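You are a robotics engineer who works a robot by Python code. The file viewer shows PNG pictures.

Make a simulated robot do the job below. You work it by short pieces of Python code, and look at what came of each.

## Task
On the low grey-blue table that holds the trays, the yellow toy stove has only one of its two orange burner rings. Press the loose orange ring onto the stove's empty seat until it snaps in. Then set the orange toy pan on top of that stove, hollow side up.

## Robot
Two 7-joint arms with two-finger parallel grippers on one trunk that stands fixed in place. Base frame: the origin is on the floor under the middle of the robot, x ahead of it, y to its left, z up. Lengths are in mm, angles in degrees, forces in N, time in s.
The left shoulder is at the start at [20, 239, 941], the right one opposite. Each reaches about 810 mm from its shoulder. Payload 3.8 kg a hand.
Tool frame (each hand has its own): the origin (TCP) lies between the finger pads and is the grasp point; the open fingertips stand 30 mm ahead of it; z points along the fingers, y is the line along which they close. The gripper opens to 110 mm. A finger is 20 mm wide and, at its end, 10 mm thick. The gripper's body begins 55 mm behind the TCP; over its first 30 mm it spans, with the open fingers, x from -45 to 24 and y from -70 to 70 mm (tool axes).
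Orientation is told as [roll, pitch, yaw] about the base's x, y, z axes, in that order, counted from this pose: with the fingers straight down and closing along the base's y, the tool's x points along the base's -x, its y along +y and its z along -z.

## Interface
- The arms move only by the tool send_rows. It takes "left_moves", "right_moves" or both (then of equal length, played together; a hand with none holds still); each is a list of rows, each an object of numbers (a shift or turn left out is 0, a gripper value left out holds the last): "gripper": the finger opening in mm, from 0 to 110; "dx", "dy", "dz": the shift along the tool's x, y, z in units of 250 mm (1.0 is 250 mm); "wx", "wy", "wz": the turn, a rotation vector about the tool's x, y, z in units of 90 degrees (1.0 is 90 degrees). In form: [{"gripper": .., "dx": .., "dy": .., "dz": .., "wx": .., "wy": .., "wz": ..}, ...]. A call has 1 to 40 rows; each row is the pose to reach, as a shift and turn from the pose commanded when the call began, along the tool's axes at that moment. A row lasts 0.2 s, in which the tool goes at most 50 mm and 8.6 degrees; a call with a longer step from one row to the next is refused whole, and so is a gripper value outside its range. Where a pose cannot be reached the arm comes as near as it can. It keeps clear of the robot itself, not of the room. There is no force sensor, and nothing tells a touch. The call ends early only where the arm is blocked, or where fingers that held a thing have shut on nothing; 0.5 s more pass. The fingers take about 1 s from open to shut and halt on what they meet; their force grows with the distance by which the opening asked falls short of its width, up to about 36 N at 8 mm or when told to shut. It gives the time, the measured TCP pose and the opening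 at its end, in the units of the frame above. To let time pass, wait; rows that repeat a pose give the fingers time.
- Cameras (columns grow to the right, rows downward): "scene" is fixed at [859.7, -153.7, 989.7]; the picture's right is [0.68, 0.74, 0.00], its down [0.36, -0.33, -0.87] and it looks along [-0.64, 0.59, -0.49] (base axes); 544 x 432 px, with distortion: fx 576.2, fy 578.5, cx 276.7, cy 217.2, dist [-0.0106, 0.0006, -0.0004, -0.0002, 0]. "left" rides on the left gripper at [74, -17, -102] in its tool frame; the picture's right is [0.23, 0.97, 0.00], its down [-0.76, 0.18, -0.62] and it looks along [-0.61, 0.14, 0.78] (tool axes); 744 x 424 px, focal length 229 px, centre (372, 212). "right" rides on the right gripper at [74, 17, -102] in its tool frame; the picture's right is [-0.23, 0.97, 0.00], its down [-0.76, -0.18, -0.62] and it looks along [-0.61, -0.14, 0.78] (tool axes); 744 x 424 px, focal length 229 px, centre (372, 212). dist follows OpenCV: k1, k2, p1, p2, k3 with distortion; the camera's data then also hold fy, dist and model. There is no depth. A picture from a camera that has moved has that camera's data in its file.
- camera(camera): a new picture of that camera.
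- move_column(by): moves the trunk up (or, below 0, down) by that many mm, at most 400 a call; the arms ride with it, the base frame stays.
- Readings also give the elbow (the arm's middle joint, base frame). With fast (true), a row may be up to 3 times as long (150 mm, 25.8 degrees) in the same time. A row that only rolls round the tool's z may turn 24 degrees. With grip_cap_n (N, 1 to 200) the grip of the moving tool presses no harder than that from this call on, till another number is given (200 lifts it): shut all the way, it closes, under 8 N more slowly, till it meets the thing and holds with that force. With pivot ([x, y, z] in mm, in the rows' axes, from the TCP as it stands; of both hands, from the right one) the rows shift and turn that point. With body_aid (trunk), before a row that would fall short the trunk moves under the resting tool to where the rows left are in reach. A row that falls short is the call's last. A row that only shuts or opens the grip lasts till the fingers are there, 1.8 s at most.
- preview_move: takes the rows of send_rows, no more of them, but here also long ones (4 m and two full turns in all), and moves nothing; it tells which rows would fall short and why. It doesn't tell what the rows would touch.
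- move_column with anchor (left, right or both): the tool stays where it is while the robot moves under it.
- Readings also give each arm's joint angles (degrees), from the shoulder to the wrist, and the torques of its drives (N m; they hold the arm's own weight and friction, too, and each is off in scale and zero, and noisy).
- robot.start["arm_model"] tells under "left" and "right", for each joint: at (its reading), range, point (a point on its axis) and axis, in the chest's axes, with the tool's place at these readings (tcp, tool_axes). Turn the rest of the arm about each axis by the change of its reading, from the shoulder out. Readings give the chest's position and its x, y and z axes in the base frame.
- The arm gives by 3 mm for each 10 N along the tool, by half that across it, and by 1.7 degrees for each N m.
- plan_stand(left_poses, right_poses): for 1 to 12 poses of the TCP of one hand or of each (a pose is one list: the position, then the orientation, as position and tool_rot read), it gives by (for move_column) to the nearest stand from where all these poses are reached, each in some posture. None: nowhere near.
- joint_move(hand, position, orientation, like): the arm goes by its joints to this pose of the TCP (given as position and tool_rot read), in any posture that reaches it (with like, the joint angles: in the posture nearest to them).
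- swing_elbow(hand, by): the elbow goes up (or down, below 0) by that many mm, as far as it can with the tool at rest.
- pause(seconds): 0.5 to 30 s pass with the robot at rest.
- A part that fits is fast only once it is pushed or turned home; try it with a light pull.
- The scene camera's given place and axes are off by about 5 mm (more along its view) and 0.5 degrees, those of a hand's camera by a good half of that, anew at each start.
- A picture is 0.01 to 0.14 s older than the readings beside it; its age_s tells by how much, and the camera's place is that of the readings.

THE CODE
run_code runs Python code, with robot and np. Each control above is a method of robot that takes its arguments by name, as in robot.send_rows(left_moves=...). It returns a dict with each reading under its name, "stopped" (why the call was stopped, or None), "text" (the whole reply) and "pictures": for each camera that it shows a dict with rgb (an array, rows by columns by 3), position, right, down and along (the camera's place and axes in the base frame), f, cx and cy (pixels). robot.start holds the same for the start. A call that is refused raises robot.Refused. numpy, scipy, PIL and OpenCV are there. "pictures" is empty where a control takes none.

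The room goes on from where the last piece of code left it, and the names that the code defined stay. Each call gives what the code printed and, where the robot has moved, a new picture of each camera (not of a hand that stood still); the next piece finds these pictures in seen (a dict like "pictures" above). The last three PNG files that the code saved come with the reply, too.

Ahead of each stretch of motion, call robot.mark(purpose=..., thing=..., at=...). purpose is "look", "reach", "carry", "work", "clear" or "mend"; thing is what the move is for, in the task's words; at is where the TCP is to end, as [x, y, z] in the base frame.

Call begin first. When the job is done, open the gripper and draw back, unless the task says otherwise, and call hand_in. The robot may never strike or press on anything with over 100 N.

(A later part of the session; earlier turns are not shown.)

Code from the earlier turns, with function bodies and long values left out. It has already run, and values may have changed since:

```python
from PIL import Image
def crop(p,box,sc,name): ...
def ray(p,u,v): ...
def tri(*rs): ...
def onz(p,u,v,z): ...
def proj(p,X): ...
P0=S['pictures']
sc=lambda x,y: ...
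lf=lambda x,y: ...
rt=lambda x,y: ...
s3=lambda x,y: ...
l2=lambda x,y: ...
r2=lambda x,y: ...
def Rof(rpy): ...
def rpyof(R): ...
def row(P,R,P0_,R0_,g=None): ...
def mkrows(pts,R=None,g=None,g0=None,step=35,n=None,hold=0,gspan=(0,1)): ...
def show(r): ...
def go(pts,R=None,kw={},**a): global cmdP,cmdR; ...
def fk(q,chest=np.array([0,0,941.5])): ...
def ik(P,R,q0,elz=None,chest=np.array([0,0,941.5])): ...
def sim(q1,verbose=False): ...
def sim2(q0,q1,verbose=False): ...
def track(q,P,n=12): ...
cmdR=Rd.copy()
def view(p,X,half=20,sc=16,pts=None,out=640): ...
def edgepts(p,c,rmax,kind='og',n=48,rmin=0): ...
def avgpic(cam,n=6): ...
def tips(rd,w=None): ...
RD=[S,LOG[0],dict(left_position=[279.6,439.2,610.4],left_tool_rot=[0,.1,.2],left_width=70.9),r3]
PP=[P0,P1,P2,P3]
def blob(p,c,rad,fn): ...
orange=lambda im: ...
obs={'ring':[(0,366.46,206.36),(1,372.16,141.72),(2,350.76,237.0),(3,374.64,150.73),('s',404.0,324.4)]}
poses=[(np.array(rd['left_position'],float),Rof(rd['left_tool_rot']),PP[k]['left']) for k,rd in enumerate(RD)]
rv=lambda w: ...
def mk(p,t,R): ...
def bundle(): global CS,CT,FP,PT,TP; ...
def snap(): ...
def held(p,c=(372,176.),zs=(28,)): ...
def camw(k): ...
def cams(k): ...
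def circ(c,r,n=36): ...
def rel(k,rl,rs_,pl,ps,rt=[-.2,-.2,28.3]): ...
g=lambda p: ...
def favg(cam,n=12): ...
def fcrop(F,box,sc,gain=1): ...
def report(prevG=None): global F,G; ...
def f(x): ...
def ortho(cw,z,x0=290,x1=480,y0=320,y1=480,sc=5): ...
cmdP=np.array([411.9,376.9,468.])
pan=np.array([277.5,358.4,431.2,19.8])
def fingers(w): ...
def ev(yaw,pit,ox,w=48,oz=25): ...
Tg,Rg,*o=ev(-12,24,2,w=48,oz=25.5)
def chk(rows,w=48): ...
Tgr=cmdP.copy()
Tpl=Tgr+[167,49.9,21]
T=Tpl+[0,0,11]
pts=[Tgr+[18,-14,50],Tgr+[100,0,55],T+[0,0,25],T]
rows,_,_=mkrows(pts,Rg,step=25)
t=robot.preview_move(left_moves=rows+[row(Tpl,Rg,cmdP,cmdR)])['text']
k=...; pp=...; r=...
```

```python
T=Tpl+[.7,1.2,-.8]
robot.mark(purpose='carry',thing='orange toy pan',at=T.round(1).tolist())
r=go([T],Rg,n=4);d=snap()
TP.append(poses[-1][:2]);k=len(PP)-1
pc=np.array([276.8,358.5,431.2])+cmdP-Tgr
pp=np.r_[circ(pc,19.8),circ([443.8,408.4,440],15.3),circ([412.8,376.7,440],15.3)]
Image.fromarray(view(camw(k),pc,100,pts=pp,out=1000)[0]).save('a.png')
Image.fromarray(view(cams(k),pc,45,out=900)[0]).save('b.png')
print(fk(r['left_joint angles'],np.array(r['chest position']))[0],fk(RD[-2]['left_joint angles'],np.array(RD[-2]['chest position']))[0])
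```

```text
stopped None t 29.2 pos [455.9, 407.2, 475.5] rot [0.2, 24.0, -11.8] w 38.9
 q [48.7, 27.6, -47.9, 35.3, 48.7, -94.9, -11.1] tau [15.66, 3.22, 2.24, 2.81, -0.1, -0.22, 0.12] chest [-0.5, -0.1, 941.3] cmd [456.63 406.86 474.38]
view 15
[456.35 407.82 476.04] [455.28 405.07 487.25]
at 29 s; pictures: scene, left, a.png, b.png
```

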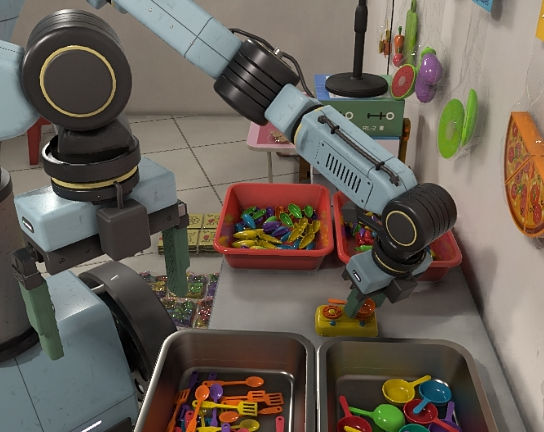

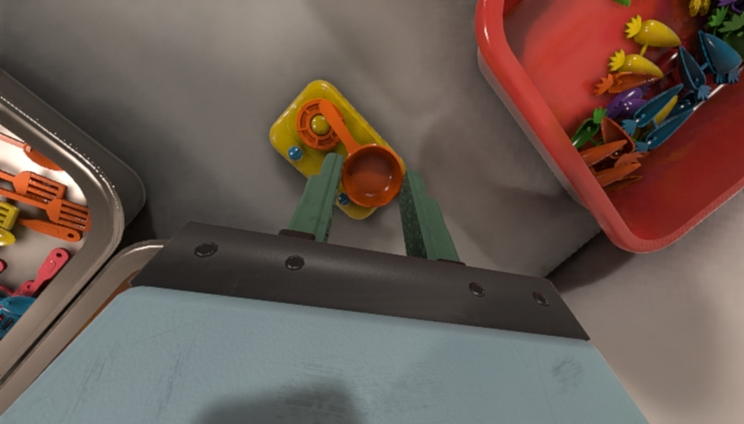

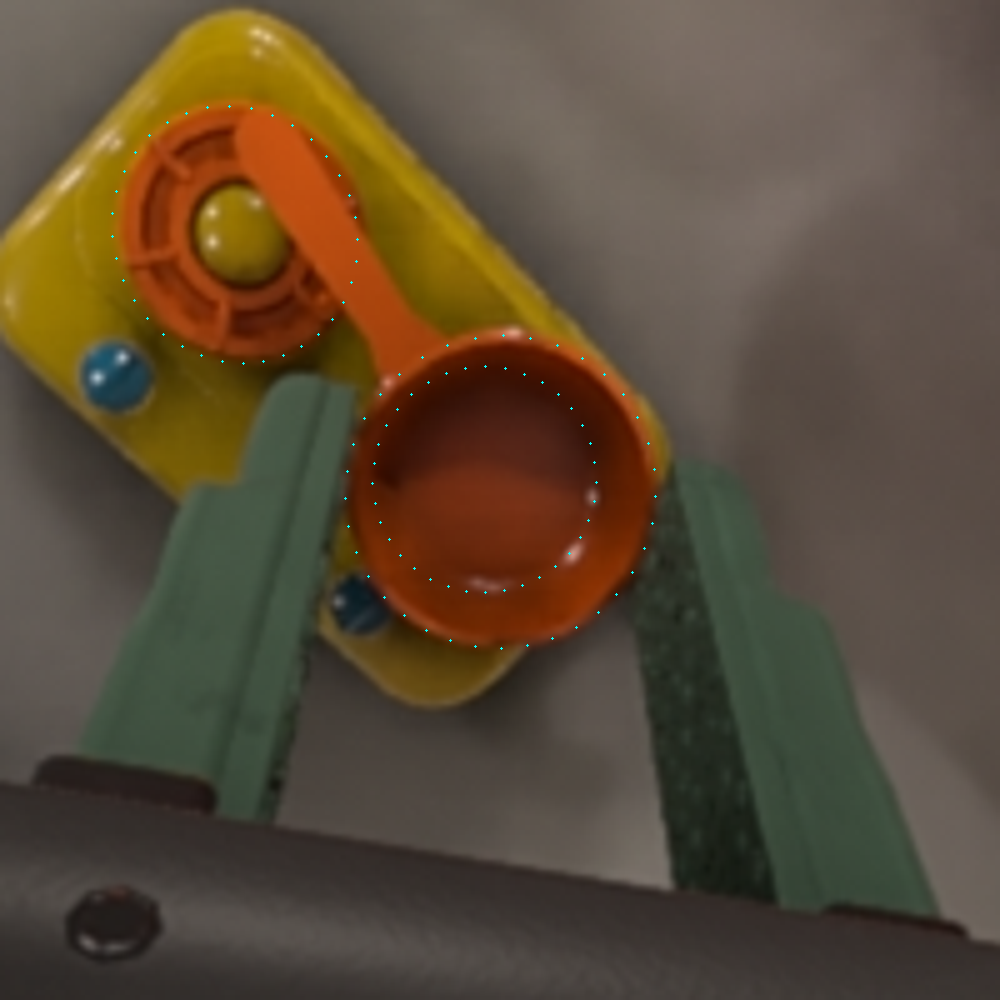

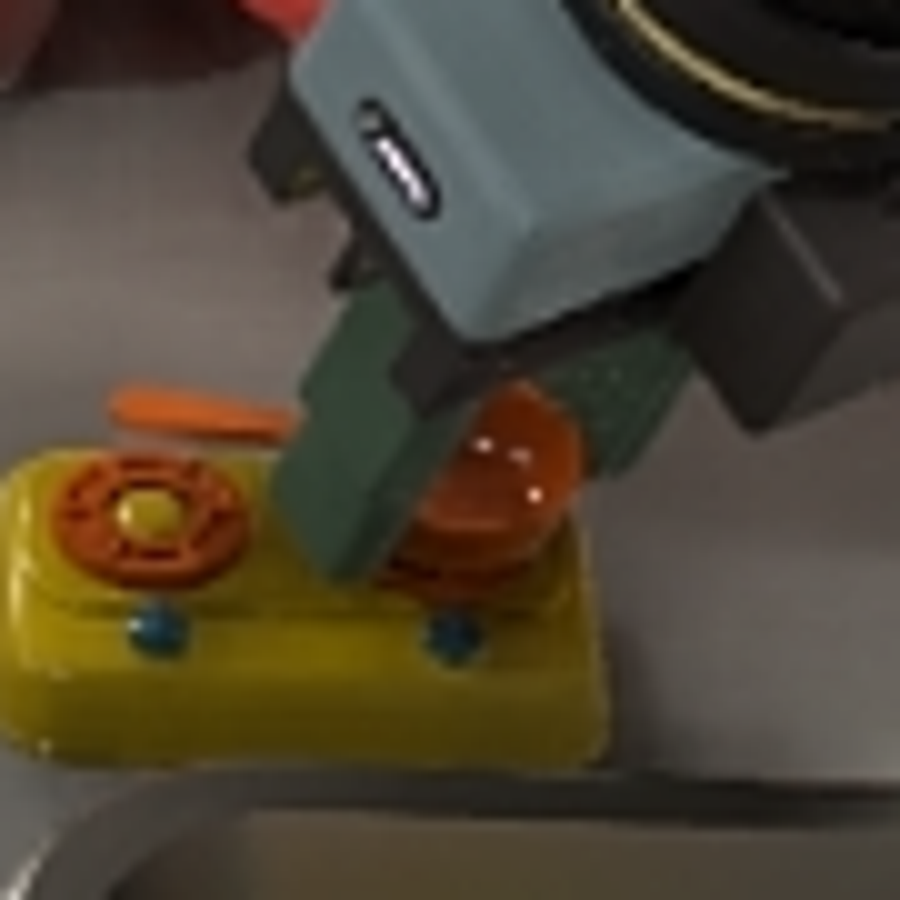

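```python
T=cmdP+[0,-12,105]
pts=[cmdP-Rg[:,2]*45,T]
rows,_,_=mkrows(pts,Rg,step=28)
t=robot.preview_move(left_moves=rows)['text'];print(t)
robot.mark(purpose='clear',thing='orange toy pan',at=T.round(1).tolist())
r=robot.send_rows(left_moves=[dict(gripper=54)]);show(r)
if 'every' in t and r['left_width']>50:
    r=go(pts,Rg,step=28)
d=snap();TP.append(poses[-1][:2]);k=len(PP)-1
Image.fromarray(view(camw(k),[428,392,440],60,out=900)[0]).save('a.png')
Image.fromarray(view(cams(k),[428,392,440],45,out=900)[0]).save('b.png')
Image.fromarray(np.hstack([fcrop(P0['scene']['rgb'],(130,0,544,432),2),fcrop(d['scene']['rgb'],(130,0,544,432),2)])).save('c.png')
```

```text
every row is in reach
stopped None t 29.8 pos [456.6, 407.5, 474.7] rot [0.2, 24.0, -11.8] w 53.8
 q [48.7, 27.4, -48.0, 35.0, 48.7, -94.7, -11.2] tau [16.04, 4.39, 2.59, 3.21, -0.06, -0.45, 0.14] chest [-0.4, 0.0, 941.2] cmd [456.63 406.86 474.38]
stopped None t 31.5 pos [456.1, 394.9, 580.3] rot [0.2, 24.0, -11.8] w 53.8
 q [49.1, 37.5, -46.2, 61.7, 55.4, -111.6, 0.6] tau [16.69, 4.36, 4.31, 2.81, 0.03, -0.51, 0.05] chest [-1.1, 0.5, 942.7] cmd [456.63 394.86 579.38]
view 16
at 31 s; pictures: scene, left, a.png, b.png, c.png
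```

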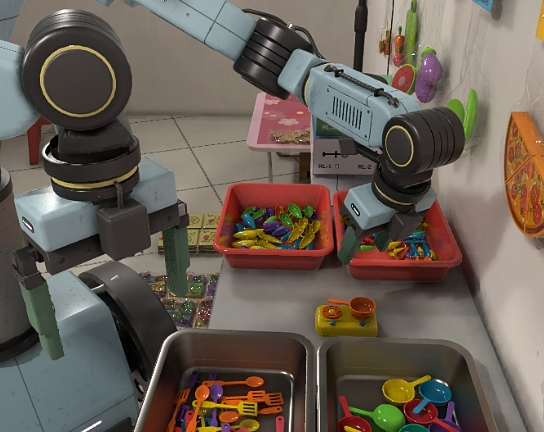

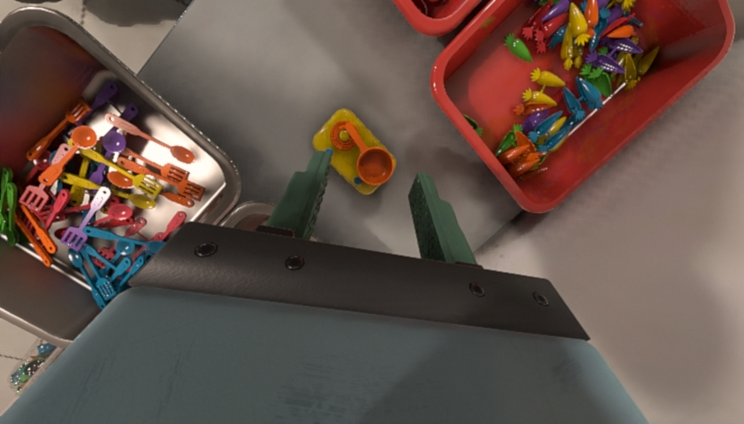

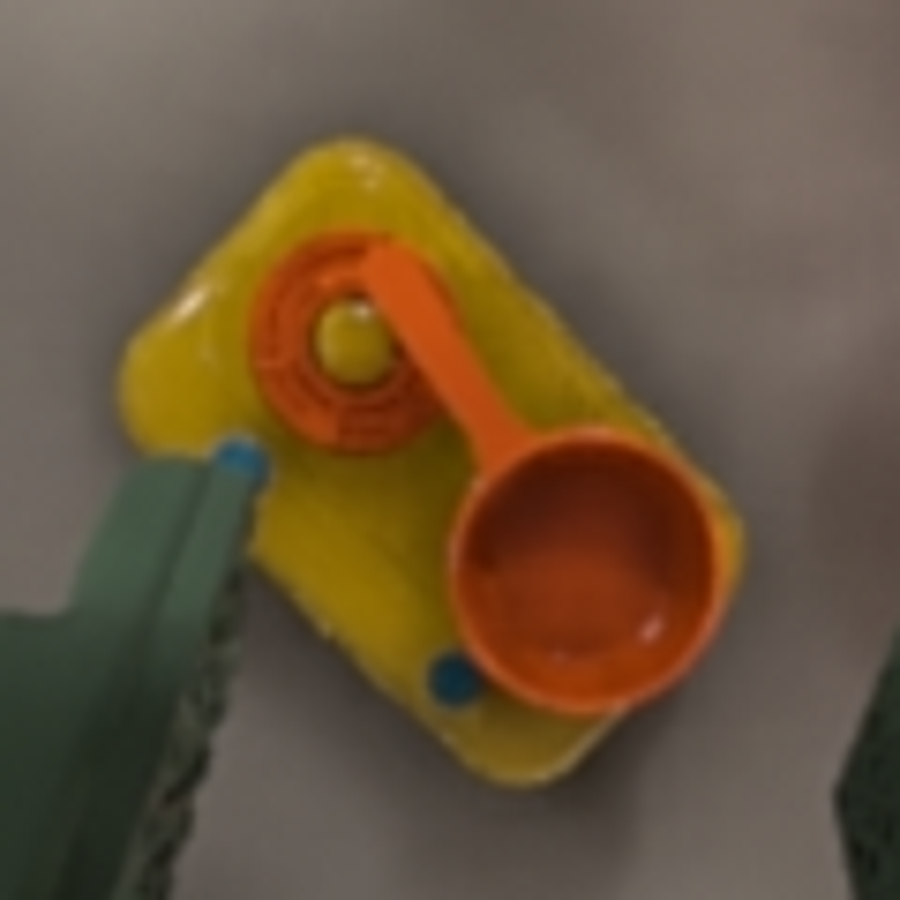

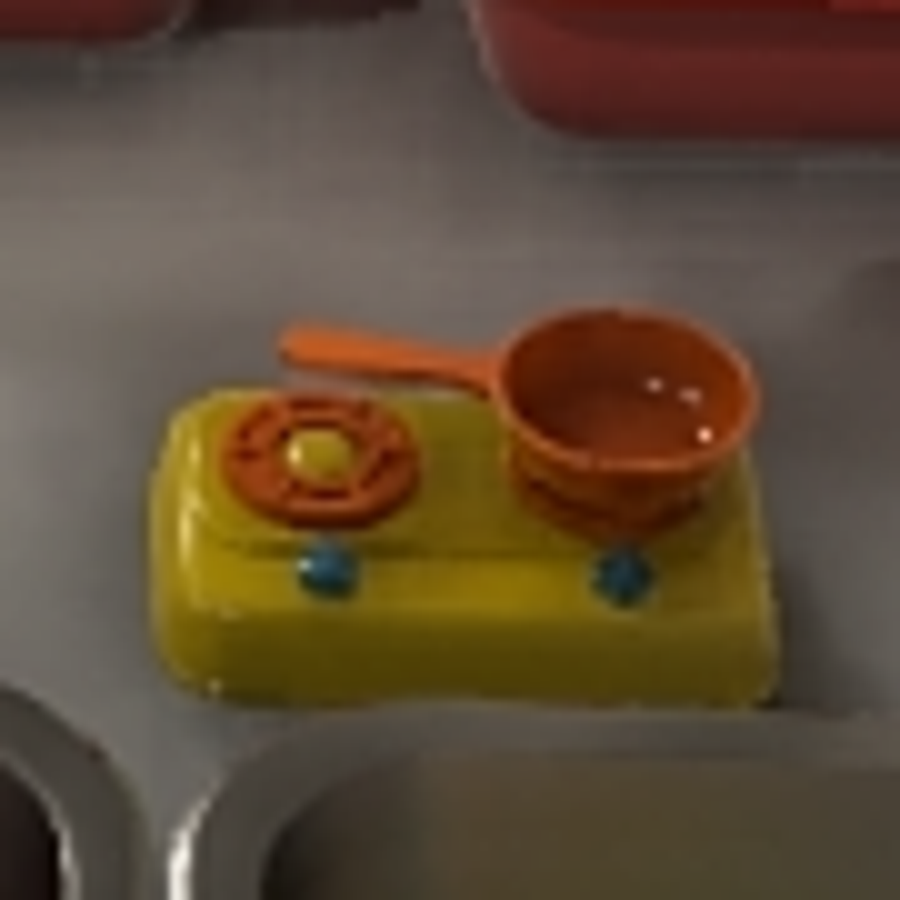

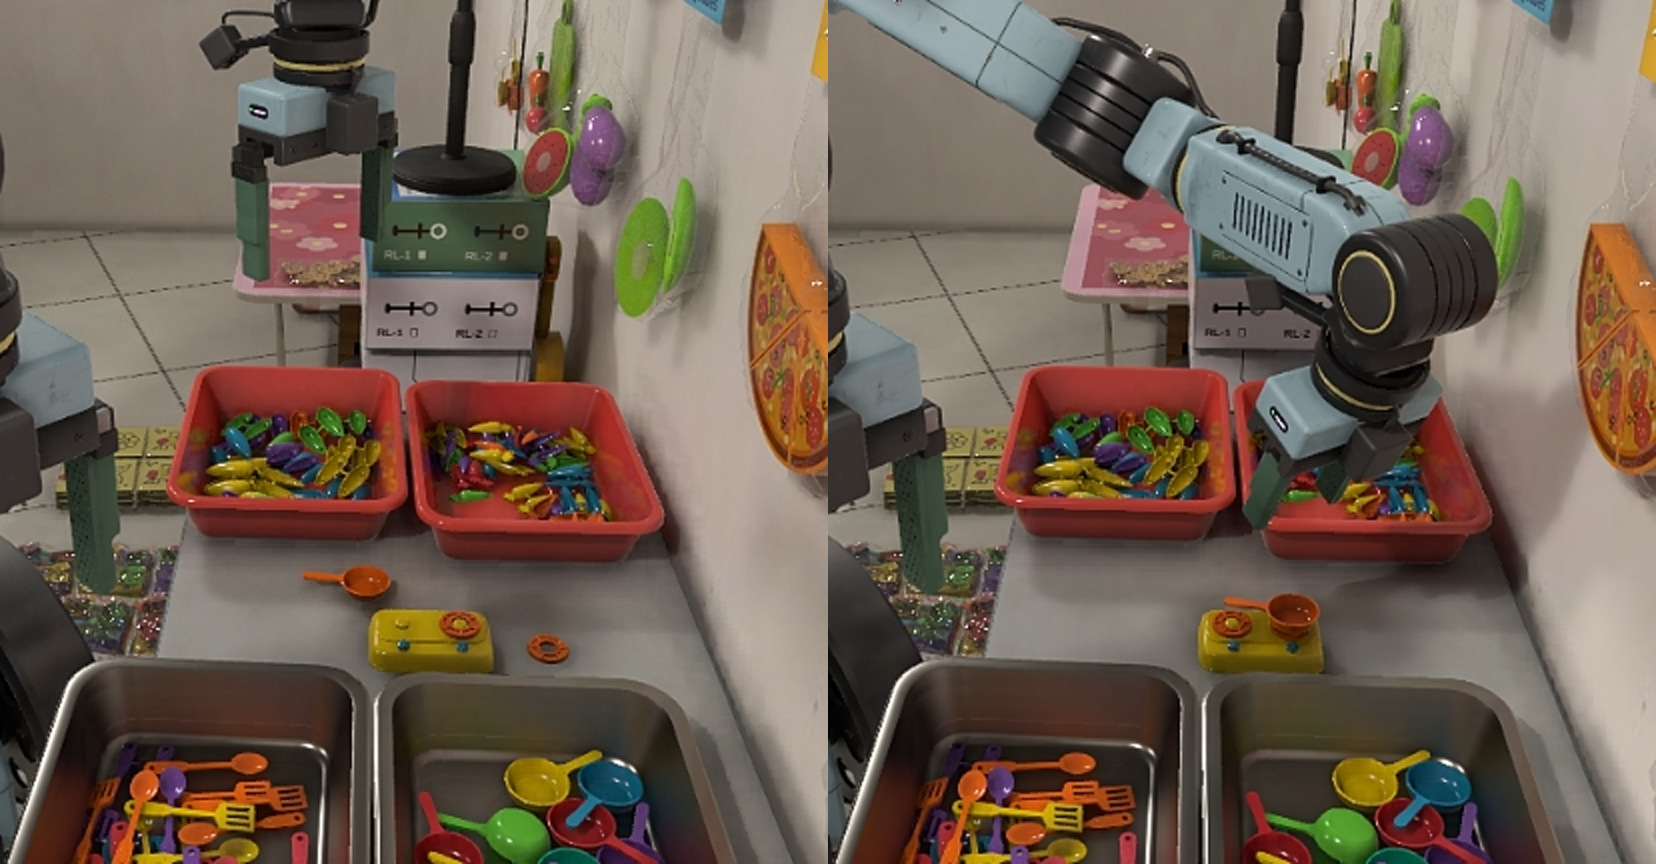

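Request:
hand_in()

```text
Handed in.
```

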